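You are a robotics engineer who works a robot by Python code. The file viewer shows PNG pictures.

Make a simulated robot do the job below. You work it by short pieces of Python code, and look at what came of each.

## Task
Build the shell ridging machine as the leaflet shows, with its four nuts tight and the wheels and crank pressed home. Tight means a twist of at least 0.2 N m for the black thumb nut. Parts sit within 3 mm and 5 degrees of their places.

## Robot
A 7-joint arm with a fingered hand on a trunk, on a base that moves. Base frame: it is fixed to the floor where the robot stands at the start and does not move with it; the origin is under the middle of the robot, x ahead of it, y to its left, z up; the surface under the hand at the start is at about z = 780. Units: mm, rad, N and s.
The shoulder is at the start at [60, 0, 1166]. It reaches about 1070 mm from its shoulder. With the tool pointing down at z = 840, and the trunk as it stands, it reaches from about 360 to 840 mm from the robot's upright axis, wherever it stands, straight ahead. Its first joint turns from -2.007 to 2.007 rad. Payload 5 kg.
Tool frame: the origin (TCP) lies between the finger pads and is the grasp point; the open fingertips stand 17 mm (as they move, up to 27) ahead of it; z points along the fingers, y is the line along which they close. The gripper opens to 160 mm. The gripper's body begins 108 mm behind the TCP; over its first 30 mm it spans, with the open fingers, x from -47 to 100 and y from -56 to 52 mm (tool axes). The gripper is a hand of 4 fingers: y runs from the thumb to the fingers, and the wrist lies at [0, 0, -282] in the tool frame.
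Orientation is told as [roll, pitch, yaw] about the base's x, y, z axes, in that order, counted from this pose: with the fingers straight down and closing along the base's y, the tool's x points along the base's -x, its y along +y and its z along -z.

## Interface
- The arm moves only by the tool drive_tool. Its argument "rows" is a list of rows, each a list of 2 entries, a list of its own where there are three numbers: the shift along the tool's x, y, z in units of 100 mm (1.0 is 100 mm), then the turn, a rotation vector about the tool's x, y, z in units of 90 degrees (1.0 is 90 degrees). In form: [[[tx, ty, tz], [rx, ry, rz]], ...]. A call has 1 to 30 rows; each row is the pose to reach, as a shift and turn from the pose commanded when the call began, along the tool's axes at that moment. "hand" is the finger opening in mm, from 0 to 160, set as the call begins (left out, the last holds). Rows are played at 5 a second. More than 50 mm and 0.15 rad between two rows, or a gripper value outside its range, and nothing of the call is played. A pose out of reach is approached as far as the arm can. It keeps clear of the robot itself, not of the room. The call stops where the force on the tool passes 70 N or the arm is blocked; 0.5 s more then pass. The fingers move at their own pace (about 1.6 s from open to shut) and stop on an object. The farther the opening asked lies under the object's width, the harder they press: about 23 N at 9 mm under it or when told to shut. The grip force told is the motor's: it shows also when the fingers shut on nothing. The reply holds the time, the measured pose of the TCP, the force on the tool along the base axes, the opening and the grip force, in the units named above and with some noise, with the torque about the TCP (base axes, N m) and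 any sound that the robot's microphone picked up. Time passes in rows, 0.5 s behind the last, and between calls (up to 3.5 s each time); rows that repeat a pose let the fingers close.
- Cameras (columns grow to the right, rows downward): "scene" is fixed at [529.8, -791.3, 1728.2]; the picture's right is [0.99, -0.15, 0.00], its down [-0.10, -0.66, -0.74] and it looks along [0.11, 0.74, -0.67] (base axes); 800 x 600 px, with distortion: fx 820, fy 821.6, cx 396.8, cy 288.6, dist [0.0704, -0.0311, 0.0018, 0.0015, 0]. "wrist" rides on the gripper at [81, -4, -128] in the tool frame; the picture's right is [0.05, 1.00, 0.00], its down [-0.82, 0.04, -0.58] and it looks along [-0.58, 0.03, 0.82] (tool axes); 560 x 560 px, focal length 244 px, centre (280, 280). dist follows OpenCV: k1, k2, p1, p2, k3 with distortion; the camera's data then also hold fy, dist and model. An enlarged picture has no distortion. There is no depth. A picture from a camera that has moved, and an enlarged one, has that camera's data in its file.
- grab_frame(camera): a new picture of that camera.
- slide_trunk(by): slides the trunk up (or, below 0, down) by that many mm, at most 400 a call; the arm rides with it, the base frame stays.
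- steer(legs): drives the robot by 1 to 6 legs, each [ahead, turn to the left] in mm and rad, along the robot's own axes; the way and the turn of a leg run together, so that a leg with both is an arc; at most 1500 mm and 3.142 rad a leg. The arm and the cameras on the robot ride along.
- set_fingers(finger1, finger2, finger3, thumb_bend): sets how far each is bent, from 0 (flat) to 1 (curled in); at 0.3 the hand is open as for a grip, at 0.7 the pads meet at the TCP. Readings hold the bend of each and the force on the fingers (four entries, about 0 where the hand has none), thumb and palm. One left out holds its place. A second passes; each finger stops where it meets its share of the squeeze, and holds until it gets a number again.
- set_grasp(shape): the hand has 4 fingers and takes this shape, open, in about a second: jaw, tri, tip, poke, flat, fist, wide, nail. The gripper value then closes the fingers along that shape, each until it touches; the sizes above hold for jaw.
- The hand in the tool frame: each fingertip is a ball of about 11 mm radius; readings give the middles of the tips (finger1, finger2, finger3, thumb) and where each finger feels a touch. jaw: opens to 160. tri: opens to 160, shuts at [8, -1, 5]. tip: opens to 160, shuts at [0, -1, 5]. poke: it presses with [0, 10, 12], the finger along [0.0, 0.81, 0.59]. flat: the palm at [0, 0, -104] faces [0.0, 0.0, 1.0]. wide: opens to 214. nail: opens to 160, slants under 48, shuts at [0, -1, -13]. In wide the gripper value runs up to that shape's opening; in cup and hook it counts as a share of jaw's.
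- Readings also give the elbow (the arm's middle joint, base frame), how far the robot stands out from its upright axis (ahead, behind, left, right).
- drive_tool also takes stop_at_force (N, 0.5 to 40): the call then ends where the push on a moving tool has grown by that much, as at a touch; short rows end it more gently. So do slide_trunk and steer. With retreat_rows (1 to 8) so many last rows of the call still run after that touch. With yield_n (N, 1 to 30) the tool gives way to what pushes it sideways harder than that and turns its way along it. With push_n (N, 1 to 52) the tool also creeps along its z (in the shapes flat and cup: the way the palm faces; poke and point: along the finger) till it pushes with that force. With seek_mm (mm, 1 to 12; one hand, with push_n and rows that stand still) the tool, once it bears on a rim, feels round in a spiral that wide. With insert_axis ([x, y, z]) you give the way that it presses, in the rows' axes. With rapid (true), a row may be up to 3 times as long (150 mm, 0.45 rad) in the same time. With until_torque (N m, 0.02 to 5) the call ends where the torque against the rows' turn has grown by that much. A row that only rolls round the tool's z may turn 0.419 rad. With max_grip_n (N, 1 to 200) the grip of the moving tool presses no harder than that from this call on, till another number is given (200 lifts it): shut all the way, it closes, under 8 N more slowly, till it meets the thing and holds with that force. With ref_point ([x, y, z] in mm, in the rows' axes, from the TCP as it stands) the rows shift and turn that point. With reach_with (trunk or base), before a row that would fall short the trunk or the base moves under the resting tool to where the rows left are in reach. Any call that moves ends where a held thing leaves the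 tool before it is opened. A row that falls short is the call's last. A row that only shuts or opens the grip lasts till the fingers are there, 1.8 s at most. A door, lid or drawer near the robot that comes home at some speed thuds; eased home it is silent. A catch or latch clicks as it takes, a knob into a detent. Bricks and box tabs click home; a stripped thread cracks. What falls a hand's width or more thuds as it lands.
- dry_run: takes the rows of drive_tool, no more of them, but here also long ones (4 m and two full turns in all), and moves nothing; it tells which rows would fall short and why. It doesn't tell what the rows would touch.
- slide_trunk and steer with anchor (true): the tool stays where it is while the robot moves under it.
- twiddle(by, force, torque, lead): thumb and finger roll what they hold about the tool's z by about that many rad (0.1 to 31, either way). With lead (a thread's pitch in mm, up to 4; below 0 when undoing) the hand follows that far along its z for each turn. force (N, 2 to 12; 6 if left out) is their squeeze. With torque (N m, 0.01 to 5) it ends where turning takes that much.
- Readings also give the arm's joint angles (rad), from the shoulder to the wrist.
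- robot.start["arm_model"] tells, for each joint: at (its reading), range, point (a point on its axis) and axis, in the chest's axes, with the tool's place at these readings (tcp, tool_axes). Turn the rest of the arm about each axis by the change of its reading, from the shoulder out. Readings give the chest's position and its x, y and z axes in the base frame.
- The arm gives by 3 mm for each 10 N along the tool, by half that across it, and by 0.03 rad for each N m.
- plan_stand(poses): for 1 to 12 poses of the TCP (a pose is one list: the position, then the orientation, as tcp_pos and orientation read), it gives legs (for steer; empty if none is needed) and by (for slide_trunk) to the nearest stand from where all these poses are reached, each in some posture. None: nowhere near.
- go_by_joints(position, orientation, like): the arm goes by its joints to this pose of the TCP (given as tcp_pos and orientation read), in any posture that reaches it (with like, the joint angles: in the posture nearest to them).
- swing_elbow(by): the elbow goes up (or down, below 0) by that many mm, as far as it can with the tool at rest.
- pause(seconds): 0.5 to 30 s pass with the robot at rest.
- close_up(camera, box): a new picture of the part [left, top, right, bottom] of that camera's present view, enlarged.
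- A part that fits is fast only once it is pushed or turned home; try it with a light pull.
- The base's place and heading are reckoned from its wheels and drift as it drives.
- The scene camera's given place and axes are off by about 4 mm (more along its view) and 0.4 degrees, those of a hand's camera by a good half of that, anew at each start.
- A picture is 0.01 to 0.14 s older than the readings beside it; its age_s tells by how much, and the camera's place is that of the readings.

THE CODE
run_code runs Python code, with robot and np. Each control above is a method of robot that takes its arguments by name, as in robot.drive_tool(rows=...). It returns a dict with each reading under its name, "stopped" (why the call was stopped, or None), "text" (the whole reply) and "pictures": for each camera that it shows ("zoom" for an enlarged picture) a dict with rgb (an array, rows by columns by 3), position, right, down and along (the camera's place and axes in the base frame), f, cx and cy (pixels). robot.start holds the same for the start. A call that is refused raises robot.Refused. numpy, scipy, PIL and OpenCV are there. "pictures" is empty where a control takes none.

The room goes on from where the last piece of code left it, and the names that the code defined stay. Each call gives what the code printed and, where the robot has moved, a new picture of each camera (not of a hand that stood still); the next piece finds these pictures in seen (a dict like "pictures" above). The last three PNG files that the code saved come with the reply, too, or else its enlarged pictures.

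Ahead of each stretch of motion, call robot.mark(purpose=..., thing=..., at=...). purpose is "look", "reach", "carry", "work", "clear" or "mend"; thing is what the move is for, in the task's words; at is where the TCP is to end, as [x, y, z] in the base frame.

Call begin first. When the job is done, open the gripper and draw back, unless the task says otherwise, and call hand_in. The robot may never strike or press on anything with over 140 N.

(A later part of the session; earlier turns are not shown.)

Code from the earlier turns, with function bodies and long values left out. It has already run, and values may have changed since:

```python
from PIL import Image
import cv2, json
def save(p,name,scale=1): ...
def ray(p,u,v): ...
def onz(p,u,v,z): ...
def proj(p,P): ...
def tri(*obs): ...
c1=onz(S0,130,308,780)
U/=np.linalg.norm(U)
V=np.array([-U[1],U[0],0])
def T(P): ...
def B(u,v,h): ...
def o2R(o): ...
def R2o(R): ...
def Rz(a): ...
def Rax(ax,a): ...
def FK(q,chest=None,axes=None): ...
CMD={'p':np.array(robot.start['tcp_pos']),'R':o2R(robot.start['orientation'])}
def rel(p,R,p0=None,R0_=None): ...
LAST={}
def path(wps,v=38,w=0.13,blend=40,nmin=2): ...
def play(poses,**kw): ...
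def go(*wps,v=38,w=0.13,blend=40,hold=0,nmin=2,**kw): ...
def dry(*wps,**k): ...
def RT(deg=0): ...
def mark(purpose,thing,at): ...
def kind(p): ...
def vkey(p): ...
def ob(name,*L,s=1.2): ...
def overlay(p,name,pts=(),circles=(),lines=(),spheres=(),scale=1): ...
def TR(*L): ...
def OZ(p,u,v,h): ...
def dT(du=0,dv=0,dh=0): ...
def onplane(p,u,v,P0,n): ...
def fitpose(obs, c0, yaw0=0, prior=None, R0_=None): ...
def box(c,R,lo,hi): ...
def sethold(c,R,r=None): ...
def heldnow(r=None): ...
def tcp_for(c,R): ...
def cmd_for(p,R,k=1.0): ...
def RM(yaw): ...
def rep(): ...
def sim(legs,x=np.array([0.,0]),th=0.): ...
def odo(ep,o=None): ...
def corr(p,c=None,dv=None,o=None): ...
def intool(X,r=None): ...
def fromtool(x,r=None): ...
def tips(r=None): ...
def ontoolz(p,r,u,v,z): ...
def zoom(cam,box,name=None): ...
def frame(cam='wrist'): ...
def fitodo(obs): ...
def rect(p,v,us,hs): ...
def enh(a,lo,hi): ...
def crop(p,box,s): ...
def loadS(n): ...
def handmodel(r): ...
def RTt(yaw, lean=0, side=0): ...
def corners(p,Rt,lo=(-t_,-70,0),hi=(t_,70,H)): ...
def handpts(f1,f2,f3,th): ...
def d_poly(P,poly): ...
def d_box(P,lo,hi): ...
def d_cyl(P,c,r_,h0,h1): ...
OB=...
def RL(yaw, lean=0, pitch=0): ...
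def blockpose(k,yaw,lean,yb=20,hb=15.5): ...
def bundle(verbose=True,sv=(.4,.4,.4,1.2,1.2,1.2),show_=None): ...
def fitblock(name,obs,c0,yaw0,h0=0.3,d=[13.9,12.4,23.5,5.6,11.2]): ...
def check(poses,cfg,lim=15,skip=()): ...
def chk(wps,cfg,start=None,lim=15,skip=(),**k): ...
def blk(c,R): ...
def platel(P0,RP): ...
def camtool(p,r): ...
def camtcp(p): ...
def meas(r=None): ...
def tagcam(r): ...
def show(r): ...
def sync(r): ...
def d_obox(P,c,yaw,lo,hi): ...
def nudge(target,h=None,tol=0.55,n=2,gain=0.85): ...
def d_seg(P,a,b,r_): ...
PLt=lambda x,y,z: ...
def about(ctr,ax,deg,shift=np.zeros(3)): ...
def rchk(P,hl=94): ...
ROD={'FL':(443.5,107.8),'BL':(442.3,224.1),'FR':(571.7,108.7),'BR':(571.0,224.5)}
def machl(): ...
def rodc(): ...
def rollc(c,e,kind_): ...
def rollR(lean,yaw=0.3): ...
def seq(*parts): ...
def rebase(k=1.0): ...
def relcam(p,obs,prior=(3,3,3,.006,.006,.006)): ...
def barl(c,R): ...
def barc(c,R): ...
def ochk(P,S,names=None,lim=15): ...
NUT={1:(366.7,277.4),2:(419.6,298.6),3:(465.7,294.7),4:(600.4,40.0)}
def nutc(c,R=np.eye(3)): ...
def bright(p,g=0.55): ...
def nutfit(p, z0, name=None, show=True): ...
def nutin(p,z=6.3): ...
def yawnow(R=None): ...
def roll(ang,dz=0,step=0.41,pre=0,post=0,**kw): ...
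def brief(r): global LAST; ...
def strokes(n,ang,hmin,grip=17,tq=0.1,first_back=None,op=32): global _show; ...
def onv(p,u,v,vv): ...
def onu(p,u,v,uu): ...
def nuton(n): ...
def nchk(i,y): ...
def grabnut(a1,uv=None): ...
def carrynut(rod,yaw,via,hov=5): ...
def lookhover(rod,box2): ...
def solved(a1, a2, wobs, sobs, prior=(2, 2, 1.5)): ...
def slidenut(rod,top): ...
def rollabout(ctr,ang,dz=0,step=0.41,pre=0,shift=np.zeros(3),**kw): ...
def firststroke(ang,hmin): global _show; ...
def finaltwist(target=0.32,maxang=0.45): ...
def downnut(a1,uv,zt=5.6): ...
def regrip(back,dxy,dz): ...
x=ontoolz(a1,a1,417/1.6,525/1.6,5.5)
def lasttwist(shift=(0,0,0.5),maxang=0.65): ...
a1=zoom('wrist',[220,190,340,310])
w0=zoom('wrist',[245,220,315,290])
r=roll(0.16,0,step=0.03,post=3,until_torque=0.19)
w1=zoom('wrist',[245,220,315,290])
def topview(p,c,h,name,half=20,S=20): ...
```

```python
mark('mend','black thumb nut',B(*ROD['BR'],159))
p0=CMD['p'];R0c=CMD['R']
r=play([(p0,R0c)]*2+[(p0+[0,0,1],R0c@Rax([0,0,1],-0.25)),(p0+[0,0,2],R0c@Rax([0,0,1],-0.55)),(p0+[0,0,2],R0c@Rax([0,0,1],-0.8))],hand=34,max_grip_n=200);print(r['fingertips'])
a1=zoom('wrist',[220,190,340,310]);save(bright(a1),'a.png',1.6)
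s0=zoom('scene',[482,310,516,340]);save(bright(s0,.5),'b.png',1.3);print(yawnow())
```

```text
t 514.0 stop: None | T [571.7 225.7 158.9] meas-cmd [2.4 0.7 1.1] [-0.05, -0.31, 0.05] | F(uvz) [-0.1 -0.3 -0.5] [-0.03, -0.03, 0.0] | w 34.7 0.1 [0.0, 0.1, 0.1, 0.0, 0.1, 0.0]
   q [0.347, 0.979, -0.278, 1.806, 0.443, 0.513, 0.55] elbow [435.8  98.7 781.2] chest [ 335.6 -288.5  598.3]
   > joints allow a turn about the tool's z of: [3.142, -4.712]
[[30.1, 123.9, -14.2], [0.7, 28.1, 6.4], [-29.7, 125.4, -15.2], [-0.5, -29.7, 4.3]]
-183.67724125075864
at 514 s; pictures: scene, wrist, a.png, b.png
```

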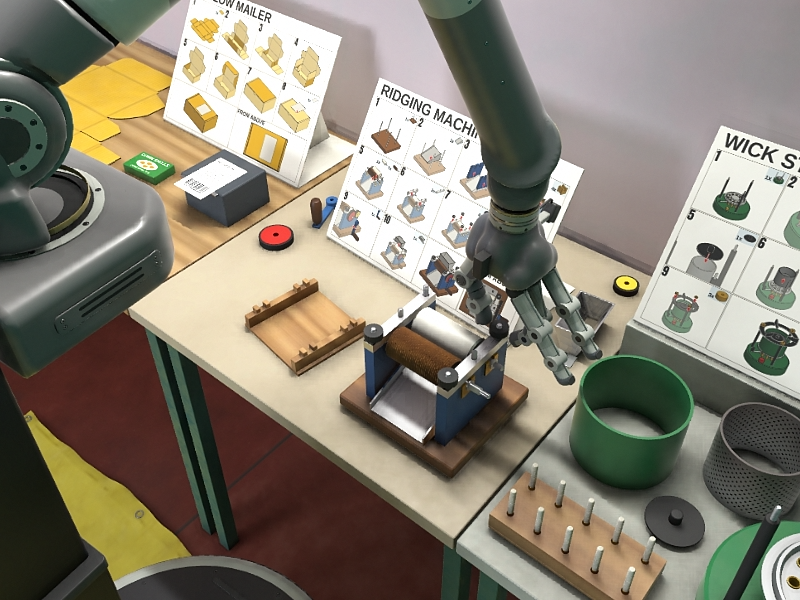

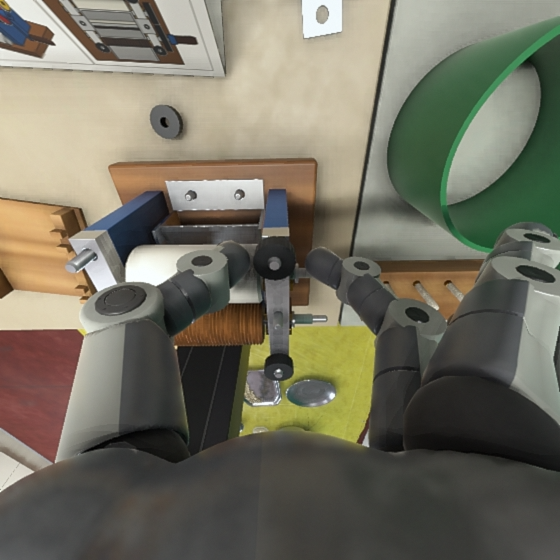

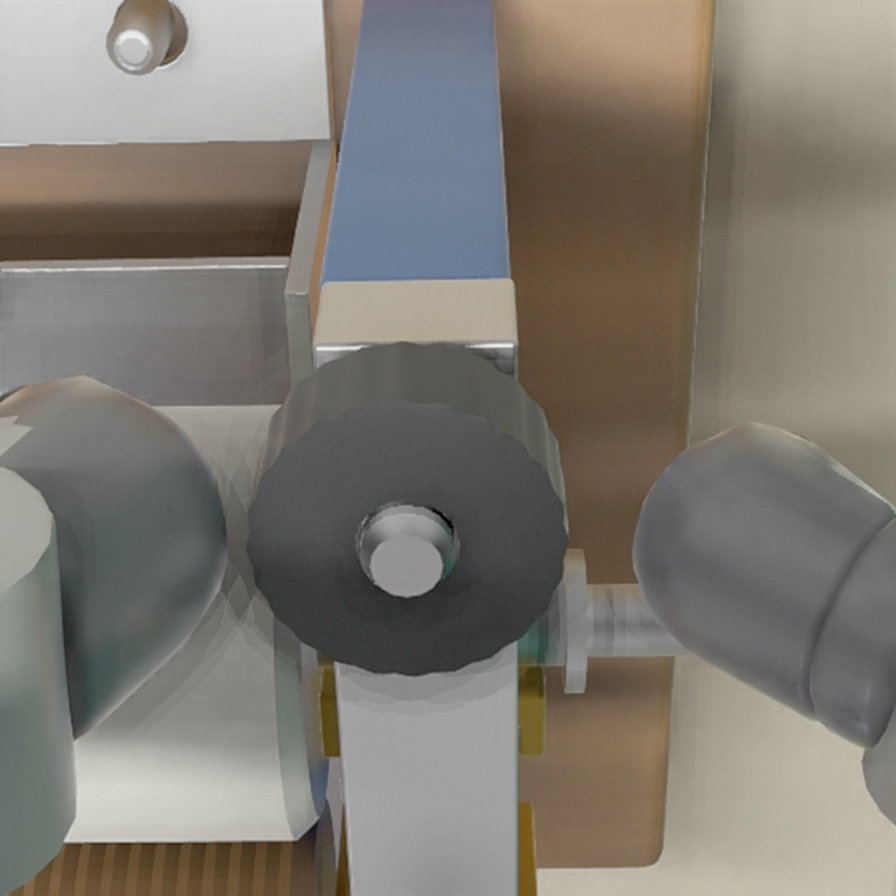

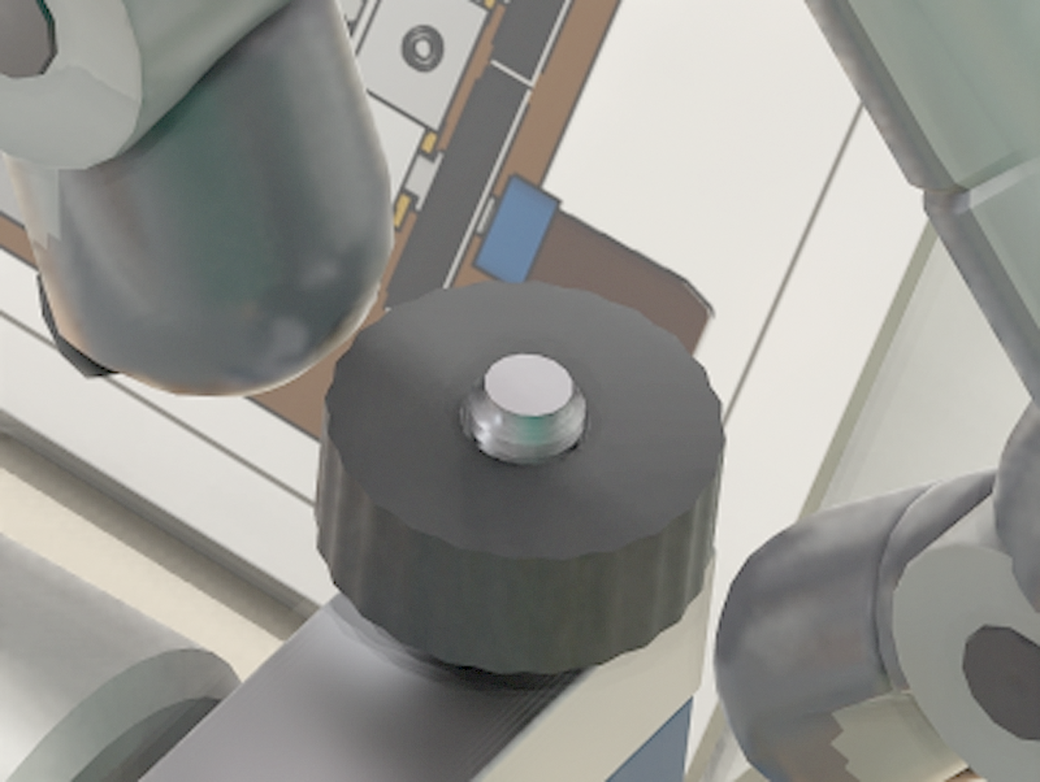

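```python
x=ontoolz(a1,a1,408/1.6,546/1.6,4.0);print(x)
p1=CMD['p']+CMD['R']@np.array([x[0]+0.6,x[1]+0.3,-1.0])
r=play([(p1,CMD['R'])])
r=play([(p1,CMD['R'])]*2,hand=16,max_grip_n=200);t0=r['ft_torque'][2]
w0=zoom('wrist',[245,220,315,290])
r=roll(0.42,0,step=0.05,until_torque=round(0.29-max(0,t0),2));print(r['ft_torque'],yawnow(),r['fingertips'])
w1=zoom('wrist',[245,220,315,290])
topview(w0,ROD['BR'],153.7,'a.png');topview(w1,ROD['BR'],153.7,'b.png')
```

```text
[ 0.  -1.9  4. ]
t 514.5 stop: None | T [567.8 226.5 158.6] meas-cmd [ 0.1  0.8 -0.3] [-0.03, -0.31, -0.22] | F(uvz) [-0.4 -0.   0.5] [-0.03, -0.02, -0.01] | w 34.7 0.1 [0.0, 0.1, 0.0, 0.1, 0.0, 0.0]
   q [0.34, 0.977, -0.279, 1.81, 0.447, 0.51, 0.555] elbow [430.6  95.9 782.9] chest [ 335.2 -288.3  598.3]
   > joints allow a turn about the tool's z of: [3.142, -4.712]
t 516.0 stop: None | T [568.4 225.5 157.2] meas-cmd [ 0.7 -0.2 -1.6] [0.02, -0.26, -0.09] | F(uvz) [1.9 0.6 0.9] [-0.02, -0.04, 0.09] | w 23.2 18.5 [0.0, 16.5, 0.1, 0.0, 14.7, 0.0]
   q [0.342, 0.979, -0.278, 1.81, 0.447, 0.51, 0.555] elbow [430.6  95.9 782.9] chest [ 335.8 -288.2  598.3]
   > mean force: [0.65, -0.73, -0.08]
   > touch: [-, [-1.5, 13.2, 6.6], -, [0.8, -11.2, 4.1]]
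   > joints allow a turn about the tool's z of: [3.142, -4.712]
t 519.5 stop: None | T [568.7 226.8 159.2] meas-cmd [1.  1.1 0.4] [0.04, -0.11, 0.21] | F(uvz) [ 1.2  1.9 -0.2] [0.06, -0.02, 0.14] | w 21.5 13.4 [0.1, 11.7, 0.0, 0.1, 12.0, 0.0]
   q [0.271, 1.0, -0.37, 1.805, 0.588, 0.562, 0.838] elbow [413.9 104.7 778.2] chest [ 335.5 -288.2  598.3]
   > touch: [-, [0.9, 13.5, 5.6], -, [-1.2, -11.9, 4.9]]
   > joints allow a turn about the tool's z of: [2.793, -5.061]
[0.02, -0.06, 0.14] -207.74263553813222 [[29.8, 95.4, 3.4], [-0.3, 22.2, 6.2], [-29.6, 95.4, 4.8], [0.2, -22.4, 2.7]]
at 519 s; pictures: scene, wrist, a.png, b.png
```

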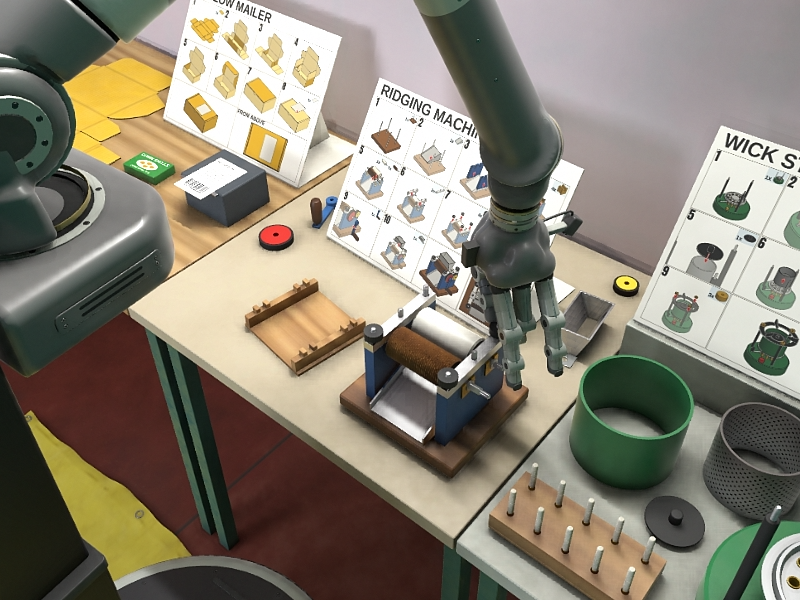

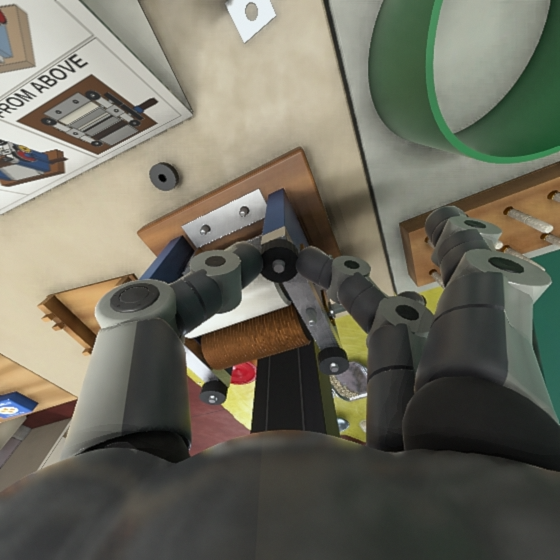

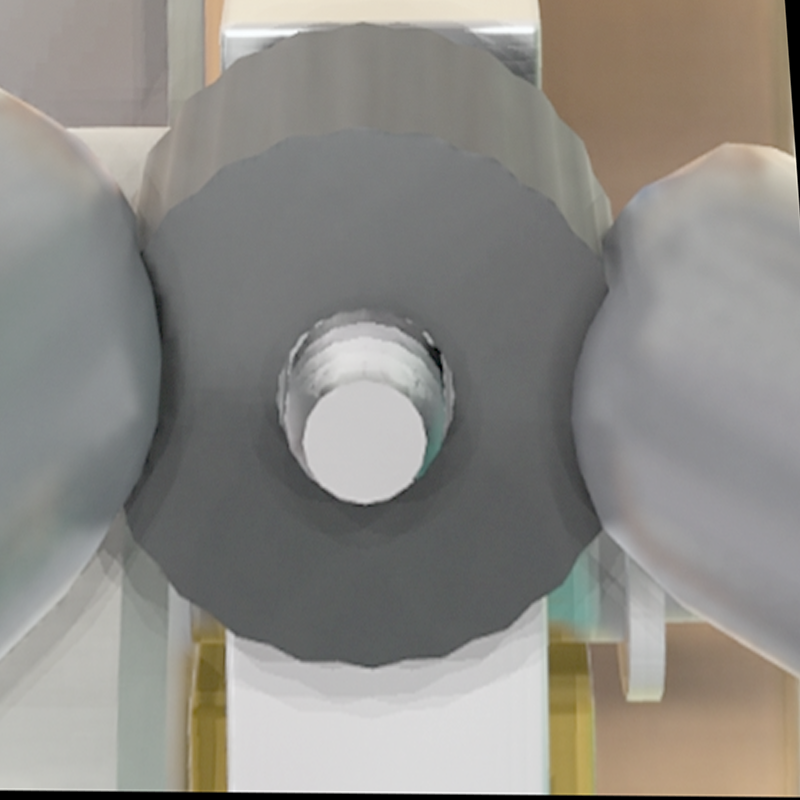

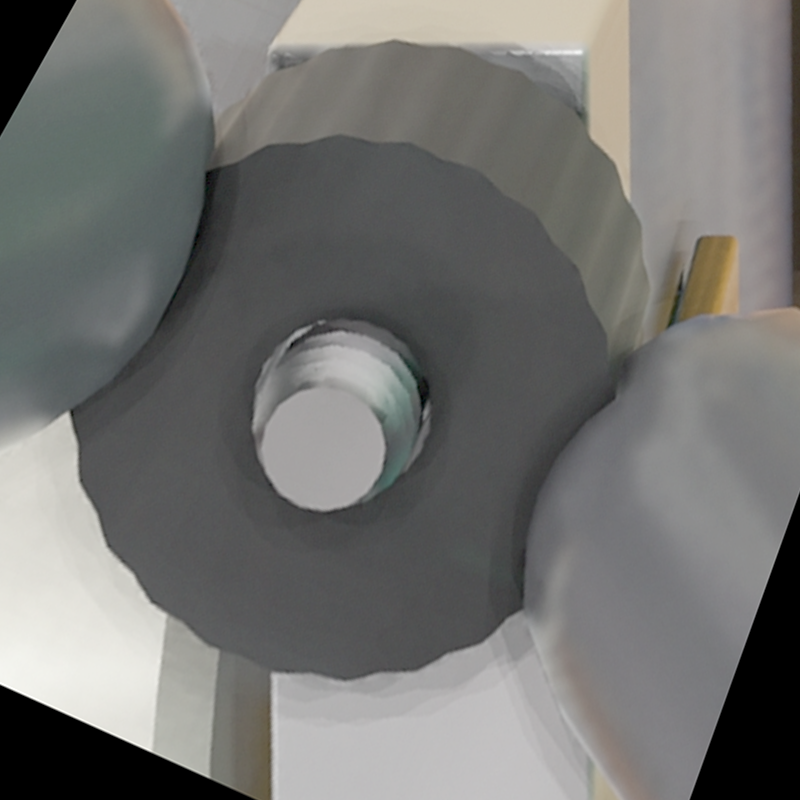

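```python
r=roll(0.13,0,step=0.03,pre=1,post=3,hand=11,until_torque=0.17);print(r['ft_torque'],yawnow(),r['fingertips'])
w1=zoom('wrist',[245,220,315,290]);topview(w1,ROD['BR'],153.7,'b.png')
```

```text
t 522.5 stop: None | T [568.9 226.2 159.6] meas-cmd [1.2 0.5 0.8] [-0.02, 0.13, 0.29] | F(uvz) [ 1.5  2.4 -0.5] [0.03, 0.02, 0.25] | w 21.1 23.0 [0.1, 21.0, 0.0, 0.0, 20.3, 0.1]
   q [0.25, 1.005, -0.398, 1.806, 0.627, 0.581, 0.925] elbow [408.  108.9 775.2] chest [ 335.7 -288.   598.3]
   > mean force: [3.32, -0.25, 0.22]
   > touch: [-, [0.0, 14.3, 5.6], -, [-0.4, -11.7, 5.3]]
   > joints allow a turn about the tool's z of: [2.618, -5.236]
[0.04, -0.01, 0.25] -215.19121190066525 [[29.8, 95.4, 3.4], [0.1, 20.8, 6.2], [-29.6, 95.4, 4.8], [0.9, -20.7, 3.0]]
at 522 s; pictures: scene, wrist, b.png
```

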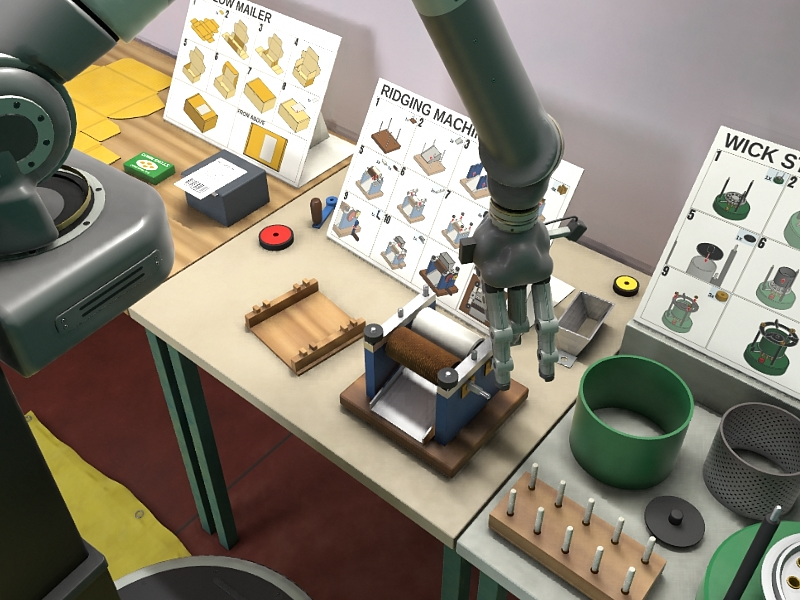

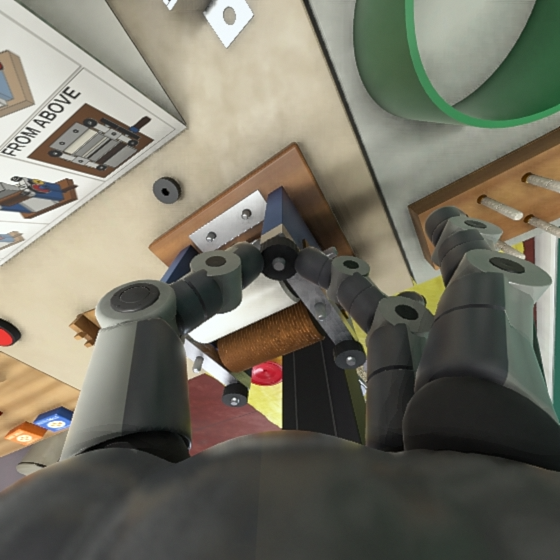

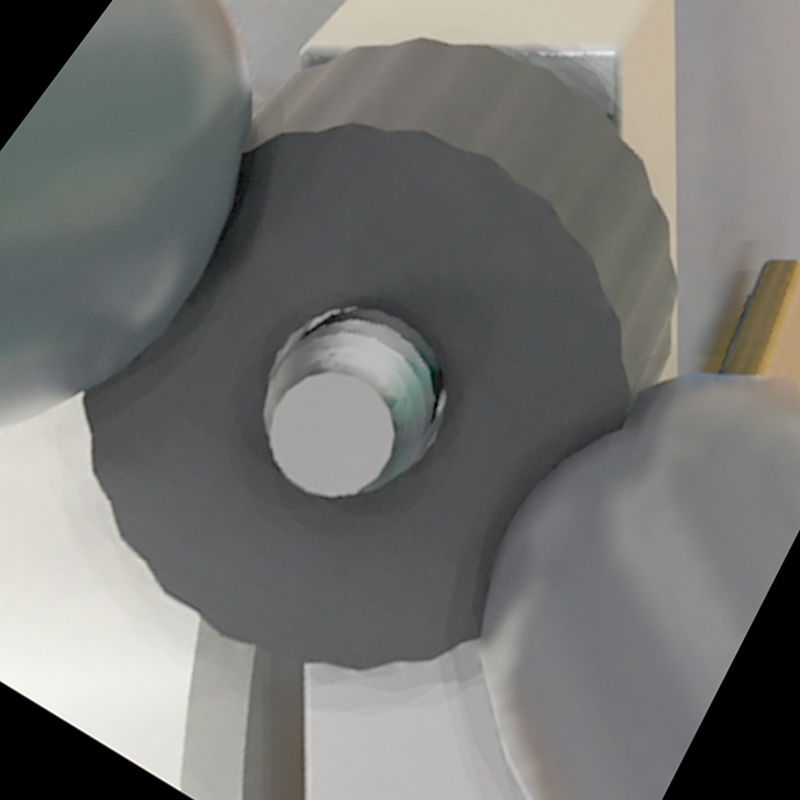

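```python
g=robot.grab_frame(camera='wrist');print([k for k in g if k not in('pictures',)]);print(g['text'][:300])
def avgtq(n=6):
    L=[robot.grab_frame(camera='wrist').get('ft_torque') for _ in range(n)];print(L);return L
if 'ft_torque' in g: avgtq()
```

```text
['stopped', 'text', 'taken']
taken
at 522 s; pictures: none, as the robot has not moved
```

```python
for i in range(2):
    r=robot.pause(seconds=0.5);print(r['ft_torque'],r['gripper_force'],[k for k in r if 'torque' in k])
```

```text
[0.0, -0.04, 0.24] 22.5 ['ft_torque']
[0.02, -0.03, 0.21] 22.9 ['ft_torque']
at 523 s; pictures: scene, wrist
```

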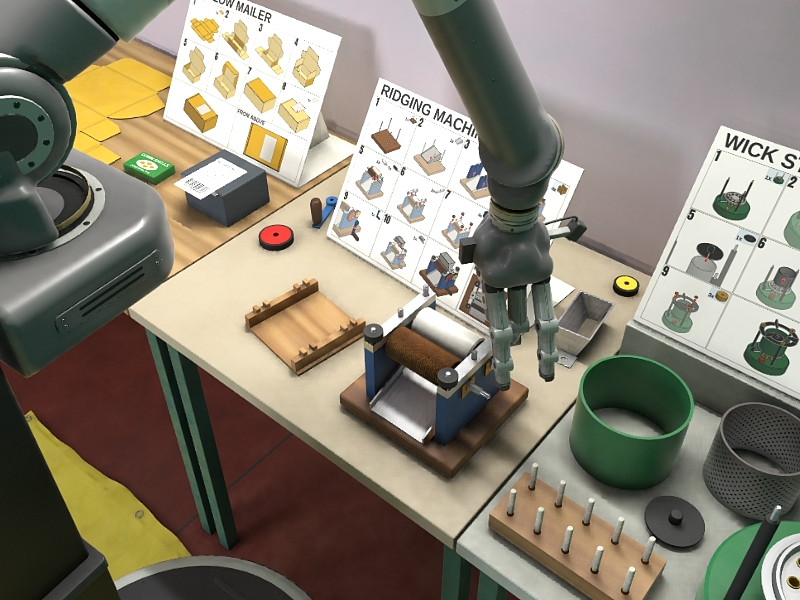

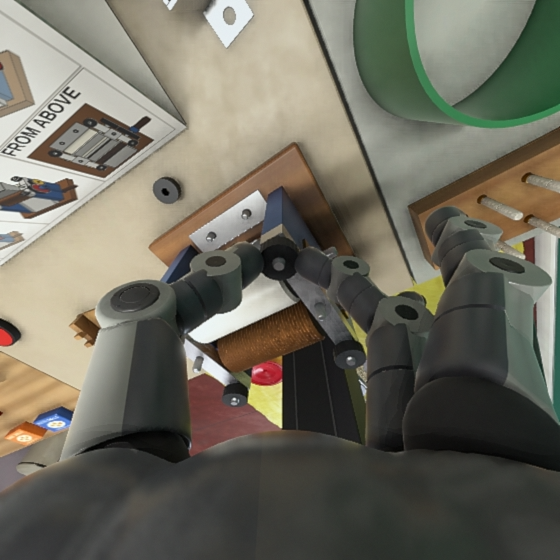

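```python
mark('work','black thumb nut',CMD['p'])
r=roll(0.12,0,step=0.04,pre=1,hand=5,until_torque=0.1);print(r['ft_torque'],yawnow(),r['fingertips'])
w1=zoom('wrist',[245,220,315,290]);topview(w1,ROD['BR'],153.7,'b.png')
```

```text
t 525.0 stop: stopped in row 5: the torque grew by the amount asked; the commanded pose is now the measured one | T [567.5 226.1 160.7] meas-cmd [0. 0. 0.] [0.0, 0.0, 0.0] | F(uvz) [ 1.  -0.1  0. ] [0.02, -0.01, 0.32] | w 21.1 22.9 [0.1, 22.1, 0.0, 0.0, 20.9, 0.1]
   q [0.237, 1.009, -0.414, 1.808, 0.651, 0.59, 0.979] elbow [405.1 109.3 771.4] chest [ 335.6 -288.3  598.3]
   > touch: [-, [-2.0, 14.4, 6.4], -, [1.6, -12.1, 4.7]]
   > joints allow a turn about the tool's z of: [2.443, -5.411]
[0.0, -0.02, 0.32] -219.22192465996508 [[29.8, 95.4, 3.4], [0.1, 20.8, 6.2], [-29.6, 95.4, 4.8], [0.9, -20.7, 3.0]]
at 525 s; pictures: scene, wrist, b.png
```

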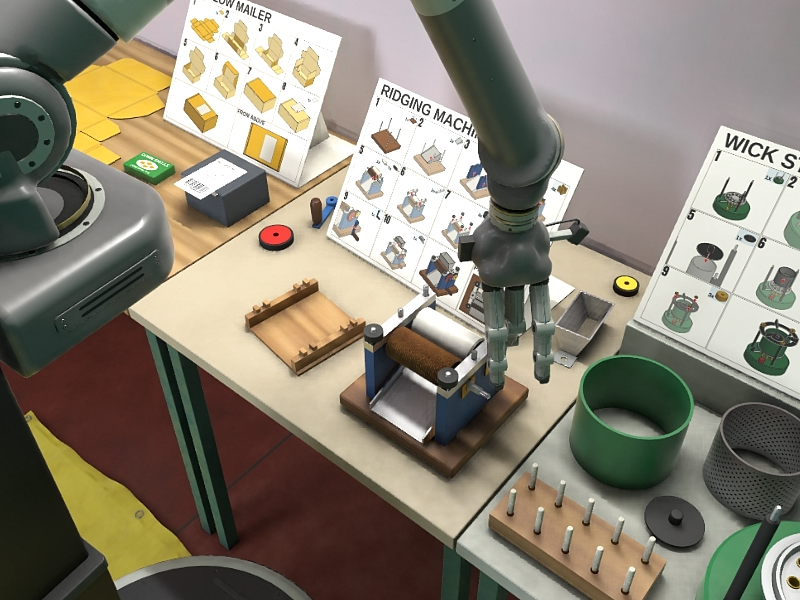

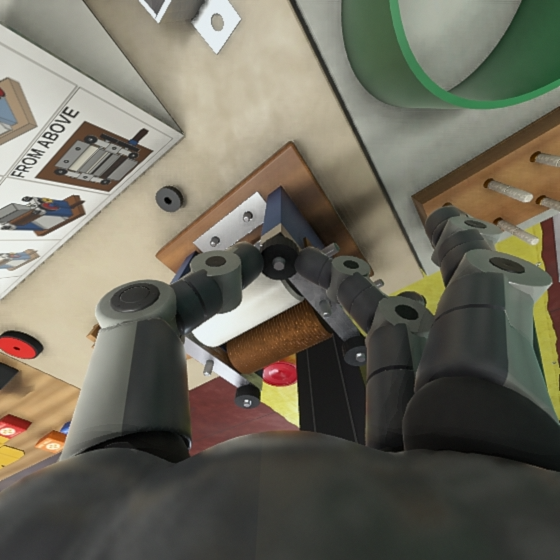

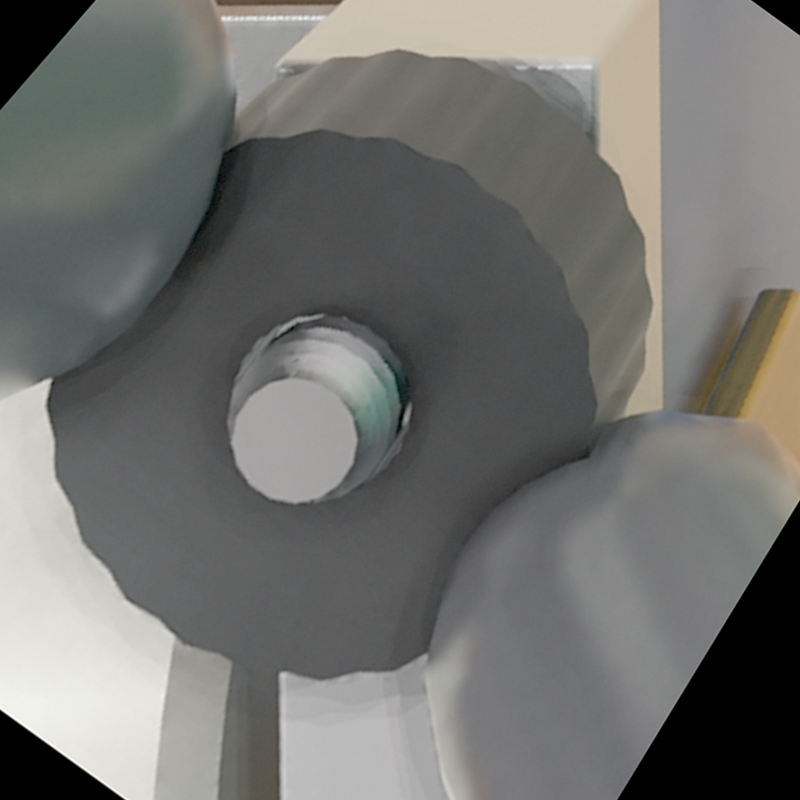

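```python
nuton('BR')
for y in (-172,-168,-164): nchk(3,y)
Rg=RT(-168);pg=B(*NUT[3],19.5)
wps=[(B(490,285,205),RT(-175)),(B(465.7,296,150),Rg),(B(*NUT[3],42),Rg)]
rows=[(CMD['p'],CMD['R'])]+[(dT(0,0,z),CMD['R']) for z in (2,10,24)]
sv=dict(CMD);CMD['p']=rows[-1][0];rest=path([(dT(-5,5,16),None)]+wps);CMD.update(sv)
m=check(rest,(124,28,124,-30.5),12,['nut3'])
tx=robot.dry_run(rows=[rel(p,R) for p,R in rows+rest])['text'][:150];print(tx)
if m>3 and tx.startswith('every'):
    mark('clear','black thumb nut',dT(0,0,30));r=play(rows,hand=36,max_grip_n=10);rebase(0.5)
    mark('reach','black thumb nut',pg);r=play(rest[1:]);print(r['fingertips'])
    a1=zoom('wrist',[190,160,370,340]);overlay(bright(a1),'a.png',circles=nutc(B(*NUT[3],7.8)),scale=1.5)
```

```text
clear: {'plateL': (7.3, 'palm', [466.0, 295.0, 20.0]), 'barL': (6.7, 'palm', [466.0, 295.0, 30.0])}
clear: {'plateL': (7.3, 'palm', [466.0, 295.0, 20.0]), 'base': (7.2, 'f3', [466.0, 295.0, 20.0]), 'barL': (6.7, 'palm', [466.0, 295.0, 30.0])}
clear: {'plateL': (5.4, 'palm', [466.0, 295.0, 20.0]), 'barL': (4.6, 'palm', [466.0, 295.0, 30.0])}
clear: {'plateL': (5.4, 'palm', [466.0, 295.0, 20.0]), 'barL': (4.6, 'palm', [466.0, 295.0, 30.0])}
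clear: {'hopper': (8.2, 'f1', [466.0, 295.0, 30.0]), 'plateL': (3.9, 'palm', [466.0, 295.0, 20.0]), 'barL': (2.8, 'palm', [466.0, 295.0, 30.0])}
clear: {'leaf': (7.9, 'f1', [466.0, 295.0, 20.0]), 'plateL': (3.9, 'palm', [466.0, 295.0, 20.0]), 'barL': (2.8, 'palm', [466.0, 295.0, 30.0])}
clear: {'barL': (10.5, 'palm', [466.0, 295.0, 42.0])}
every row is in reach
fingertips at the last pose, as now bent (base frame): [[874.0, 73.0, 817.0], [797.0, 95.0, 815.0], [838.0, 26.0, 817.0], [764.0
t 527.1 stop: None | T [568.4 227.2 185.1] meas-cmd [0.9 1.1 0.5] [-0.02, 0.04, -0.35] | F(uvz) [-0.3  0.1  0.1] [-0.02, -0.01, 0.02] | w 35.7 0.1 [0.0, 0.0, 0.0, 0.0, 0.0, 0.1]
   q [0.209, 0.958, -0.447, 1.831, 0.62, 0.632, 0.995] elbow [395.2 101.6 789.3] chest [ 335.5 -288.3  598.3]
   > joints allow a turn about the tool's z of: [2.443, -5.236]
t 529.9 stop: None | T [467.2 295.7  40. ] meas-cmd [ 1.5  1.  -2. ] [0.01, -0.07, -0.15] | F(uvz) [ 0.   0.6 -0.2] [-0.03, 0.01, 0.02] | w 35.7 0.1 [0.0, 0.0, 0.1, 0.0, 0.0, 0.1]
   q [0.187, 1.272, -0.199, 1.548, 0.428, 0.433, 0.581] elbow [385.  149.1 671.3] chest [ 335.6 -288.3  598.3]
   > joints allow a turn about the tool's z of: [2.967, -4.712]
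[[30.9, 124.6, -13.5], [0.6, 29.4, 7.1], [-28.7, 124.8, -15.0], [-0.1, -29.8, 3.9]]
at 530 s; pictures: scene, wrist, a.png
```

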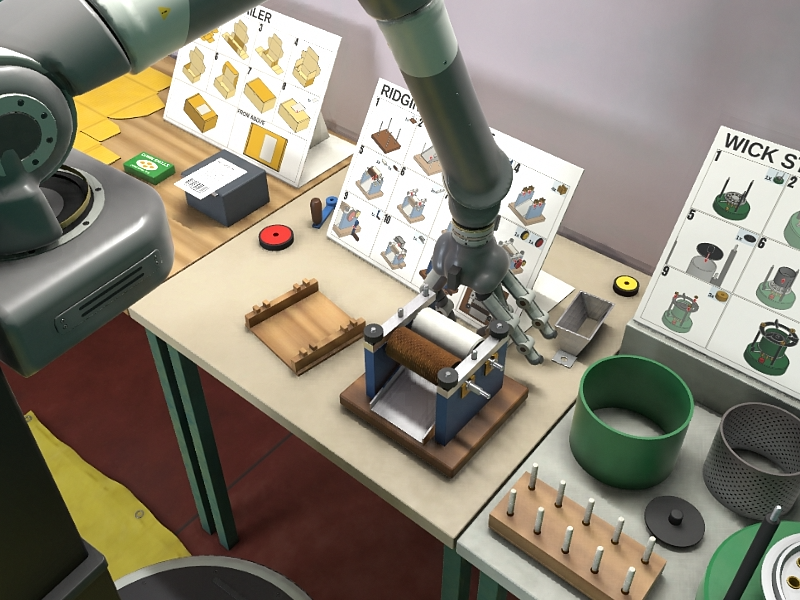

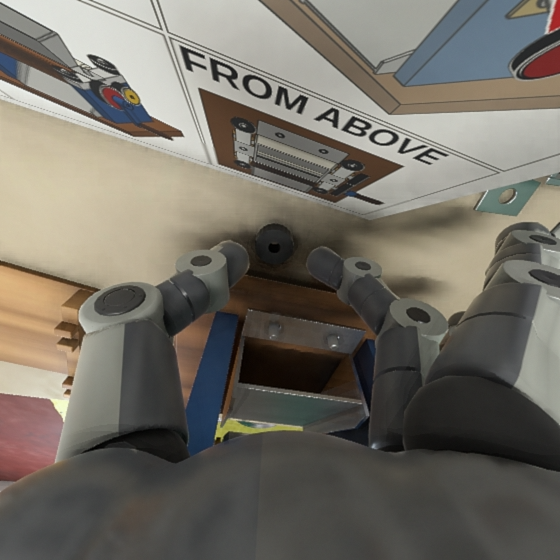

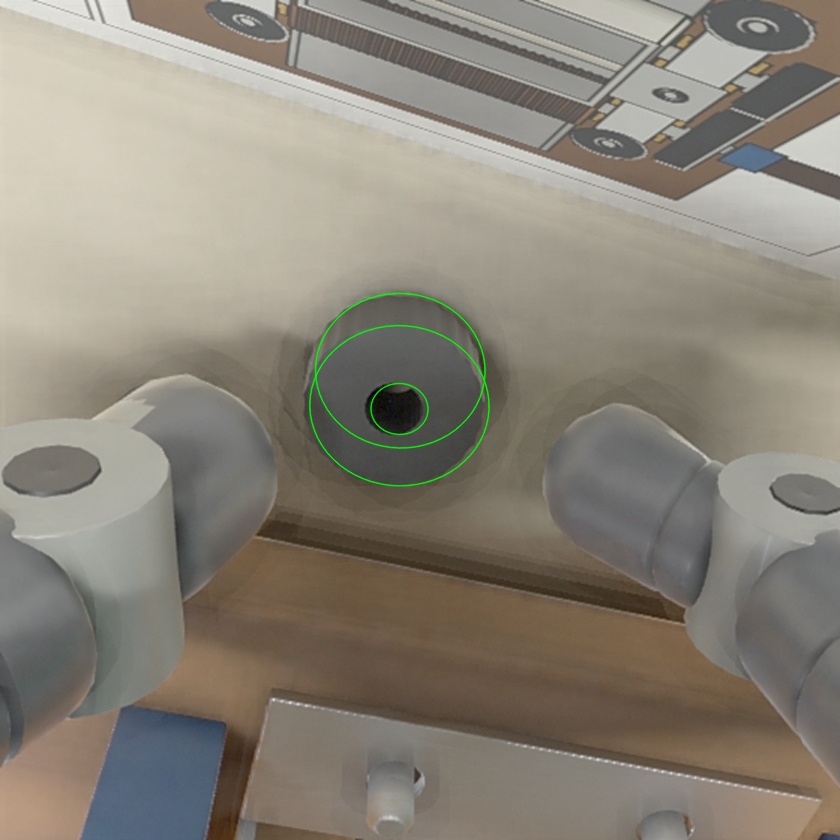

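```python
r,a1=downnut(a1,(395/1.5,409/1.5),5.4)
if not r.get('touch'):
    r=play([(CMD['p'],CMD['R'])]*4,hand=16,max_grip_n=10);print(r['fingertips'])
a1=zoom('wrist',[220,200,340,320]);save(bright(a1),'a.png',1.5)
```

```text
top in tool [-0.8 -2.2 26.2]
t 531.5 stop: None | T [466.3 293.   19.8] meas-cmd [ 2.4 -0.8 -1.4] [0.03, 0.0, -0.23] | F(uvz) [ 0.8 -0.   0.2] [0.0, -0.01, 0.02] | w 35.7 0.0 [0.0, 0.0, 0.0, 0.0, 0.0, 0.1]
   q [0.195, 1.316, -0.188, 1.52, 0.438, 0.408, 0.583] elbow [386.1 148.9 656. ] chest [ 335.4 -288.3  598.3]
   > joints allow a turn about the tool's z of: [2.967, -4.712]
t 533.4 stop: None | T [466.2 293.   19.9] meas-cmd [ 2.3 -0.7 -1.3] [0.05, 0.01, -0.24] | F(uvz) [-0.5 -0.1  0.5] [-0.01, -0.0, 0.02] | w 23.4 10.3 [0.1, 7.8, 0.0, 0.0, 7.6, 0.0]
   q [0.195, 1.316, -0.187, 1.52, 0.44, 0.408, 0.583] elbow [386.1 148.9 656. ] chest [ 335.4 -288.3  598.3]
   > mean force: [0.04, -0.03, 0.15]
   > touch: [-, [0.8, 14.4, 6.1], -, [1.8, -11.9, 4.2]]
   > joints allow a turn about the tool's z of: [2.967, -4.712]
[[30.4, 103.1, 0.9], [0.1, 22.1, 6.1], [-30.2, 96.8, 4.3], [-0.2, -21.7, 3.8]]
at 533 s; pictures: scene, wrist, a.png
```

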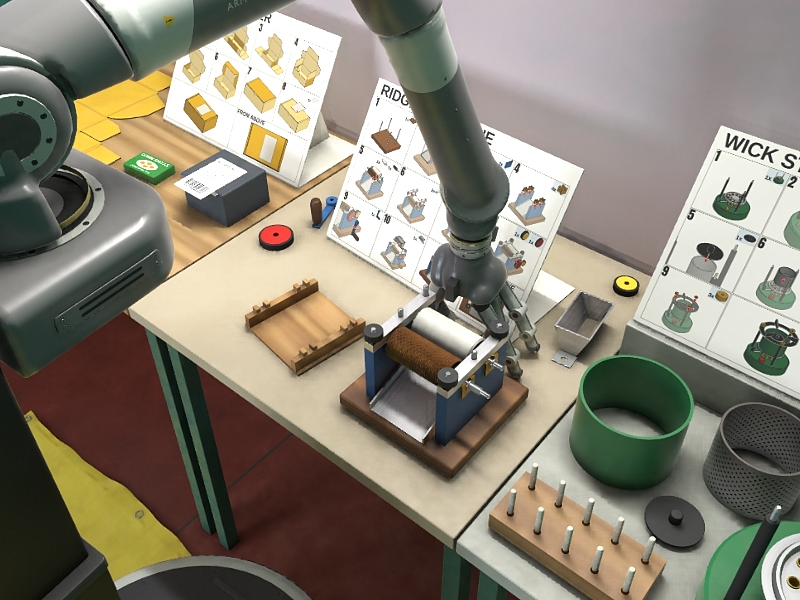

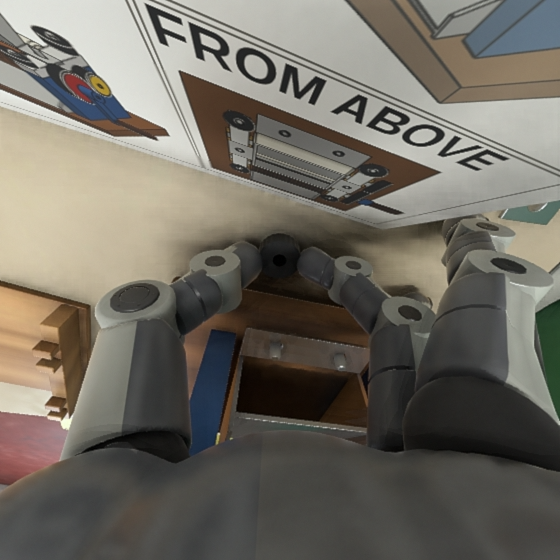

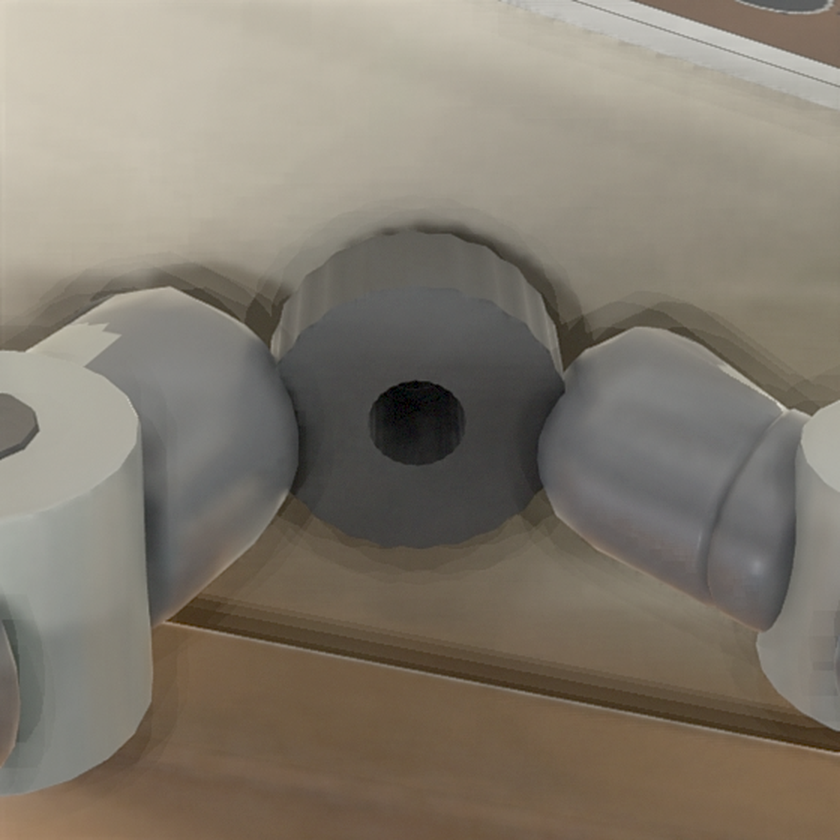

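```python
nt=ontoolz(a1,a1,417/1.5,422/1.5,5.3);print(nt);OB.pop('nut3',None);rebase(0.5)
p0=CMD['p']
rows,m,ph=carrynut('BL',-140,[(p0+[0,0,100]+V*6,None),(p0+[0,0,180],RT(-158))])
if m>4:
    mark('carry','black thumb nut',ph-[0,0,18]);r=play(rows)
    a1,a2=lookhover('BL',[397,255,457,315])
```

```text
[1.5 1.1 5.3]
clear: {'barL': (6.9, 'palm', [465.0, 293.0, 39.0])}
t 536.1 stop: None | T [441.6 220.5 182.7] meas-cmd [-0.8 -1.8  0.4] [-0.21, 0.17, 0.11] | F(uvz) [0.9 0.8 0.2] [-0.01, 0.01, -0.01] | w 23.4 9.6 [0.0, 7.9, 0.1, 0.0, 7.7, 0.1]
   q [0.218, 0.848, -0.133, 1.997, 0.237, 0.372, 0.234] elbow [381.9  81.2 823.2] chest [ 335.1 -288.2  598.3]
   > touch: [-, [1.1, 14.4, 6.6], -, [2.1, -12.1, 3.2]]
   > joints allow a turn about the tool's z of: [3.665, -4.363]
nut [441.4 222.3 177.4] rod (442.3, 224.1)
at 536 s; pictures: scene, wrist, a.png, b.png
```

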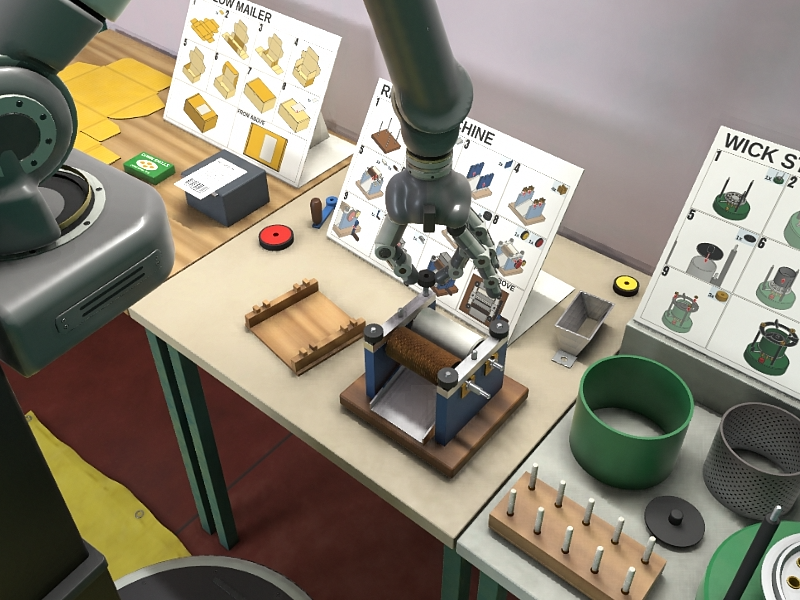

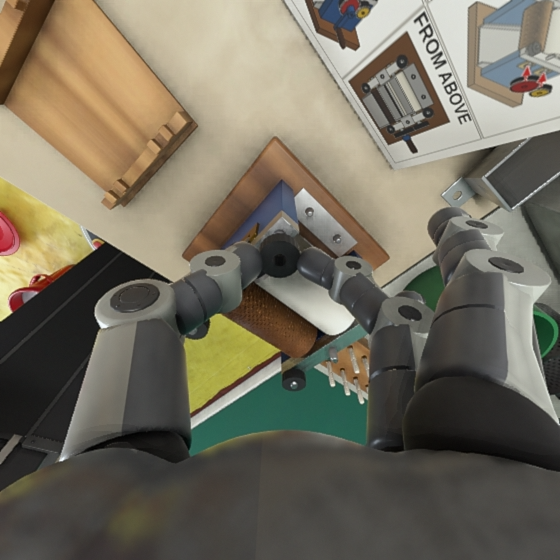

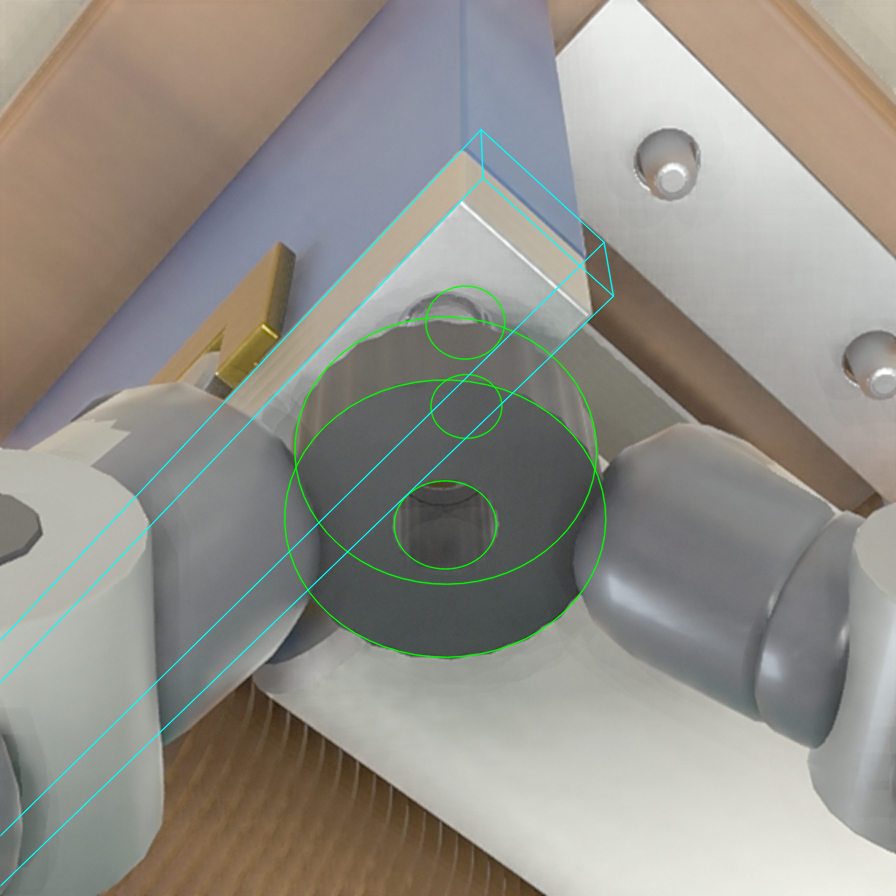

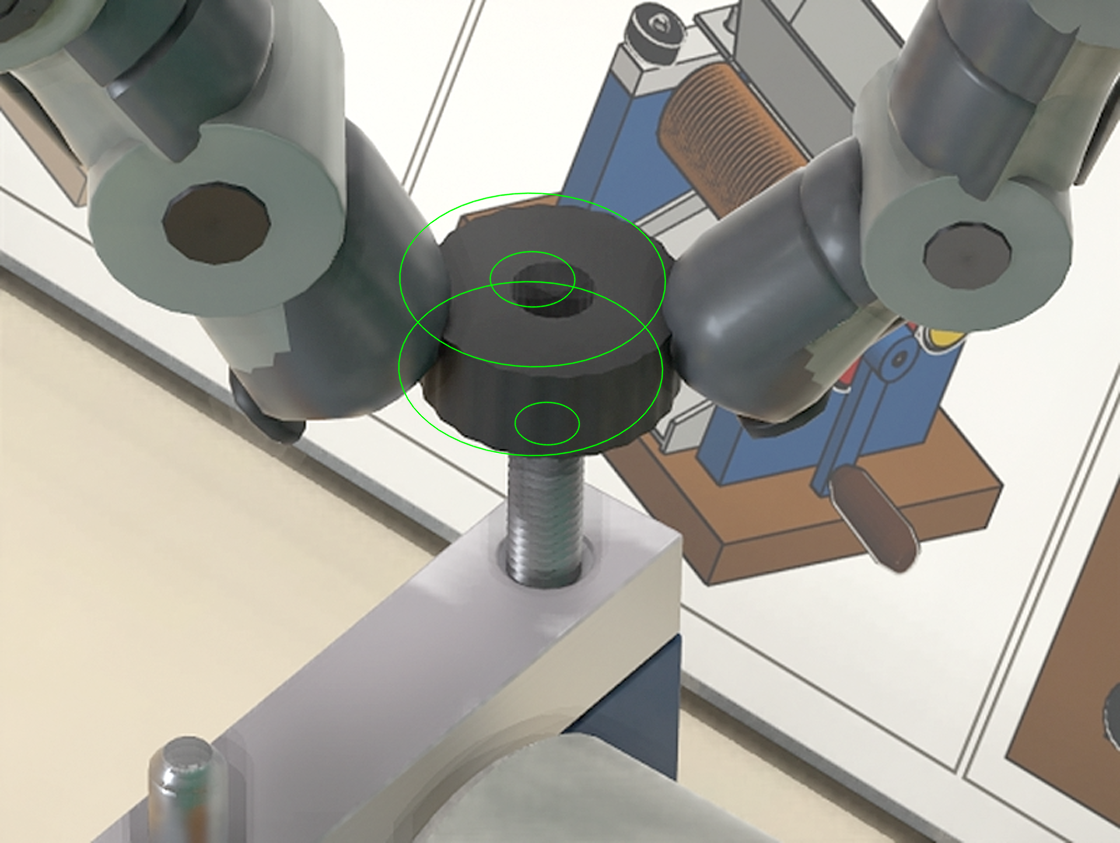

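```python
pt,Rc=solved(a1,a2,[(B(*ROD['BL'],138.5),448/1.6,338/1.6)],[(nt,553/1.4,289/1.4)])
top=T(pt+Rc@nt);print(top)
if np.abs(np.array(ROD['BL'])-top[:2]).max()<3.5:
    r=slidenut('BL',top);a1,a2=lookhover('BL',[397,265,457,325])
```

```text
hand offset [ 1.   1.9 -2.1] res [-1.8 -0.3 -1.7 -0.1]
[442.4 224.1 175.3]
t 538.6 stop: None | T [442.8 221.7 163.1] meas-cmd [ 0.4 -0.5  0.5] [-0.14, 0.2, -0.01] | F(uvz) [-1.7 -0.3  1.5] [0.02, 0.01, -0.03] | w 23.3 9.8 [0.1, 7.8, 0.1, 0.1, 9.3, 0.1]
   q [0.23, 0.892, -0.12, 1.977, 0.251, 0.34, 0.236] elbow [387.7  93.  812.2] chest [ 335.4 -288.6  598.3]
   > touch: [-, [1.4, 14.0, 6.2], -, [1.7, -11.5, 3.9]]
   > joints allow a turn about the tool's z of: [3.665, -4.363]
moved [-0.1 -0. ]
nut [442.6 223.5 157.8] rod (442.3, 224.1)
at 539 s; pictures: scene, wrist, a.png, b.png
```

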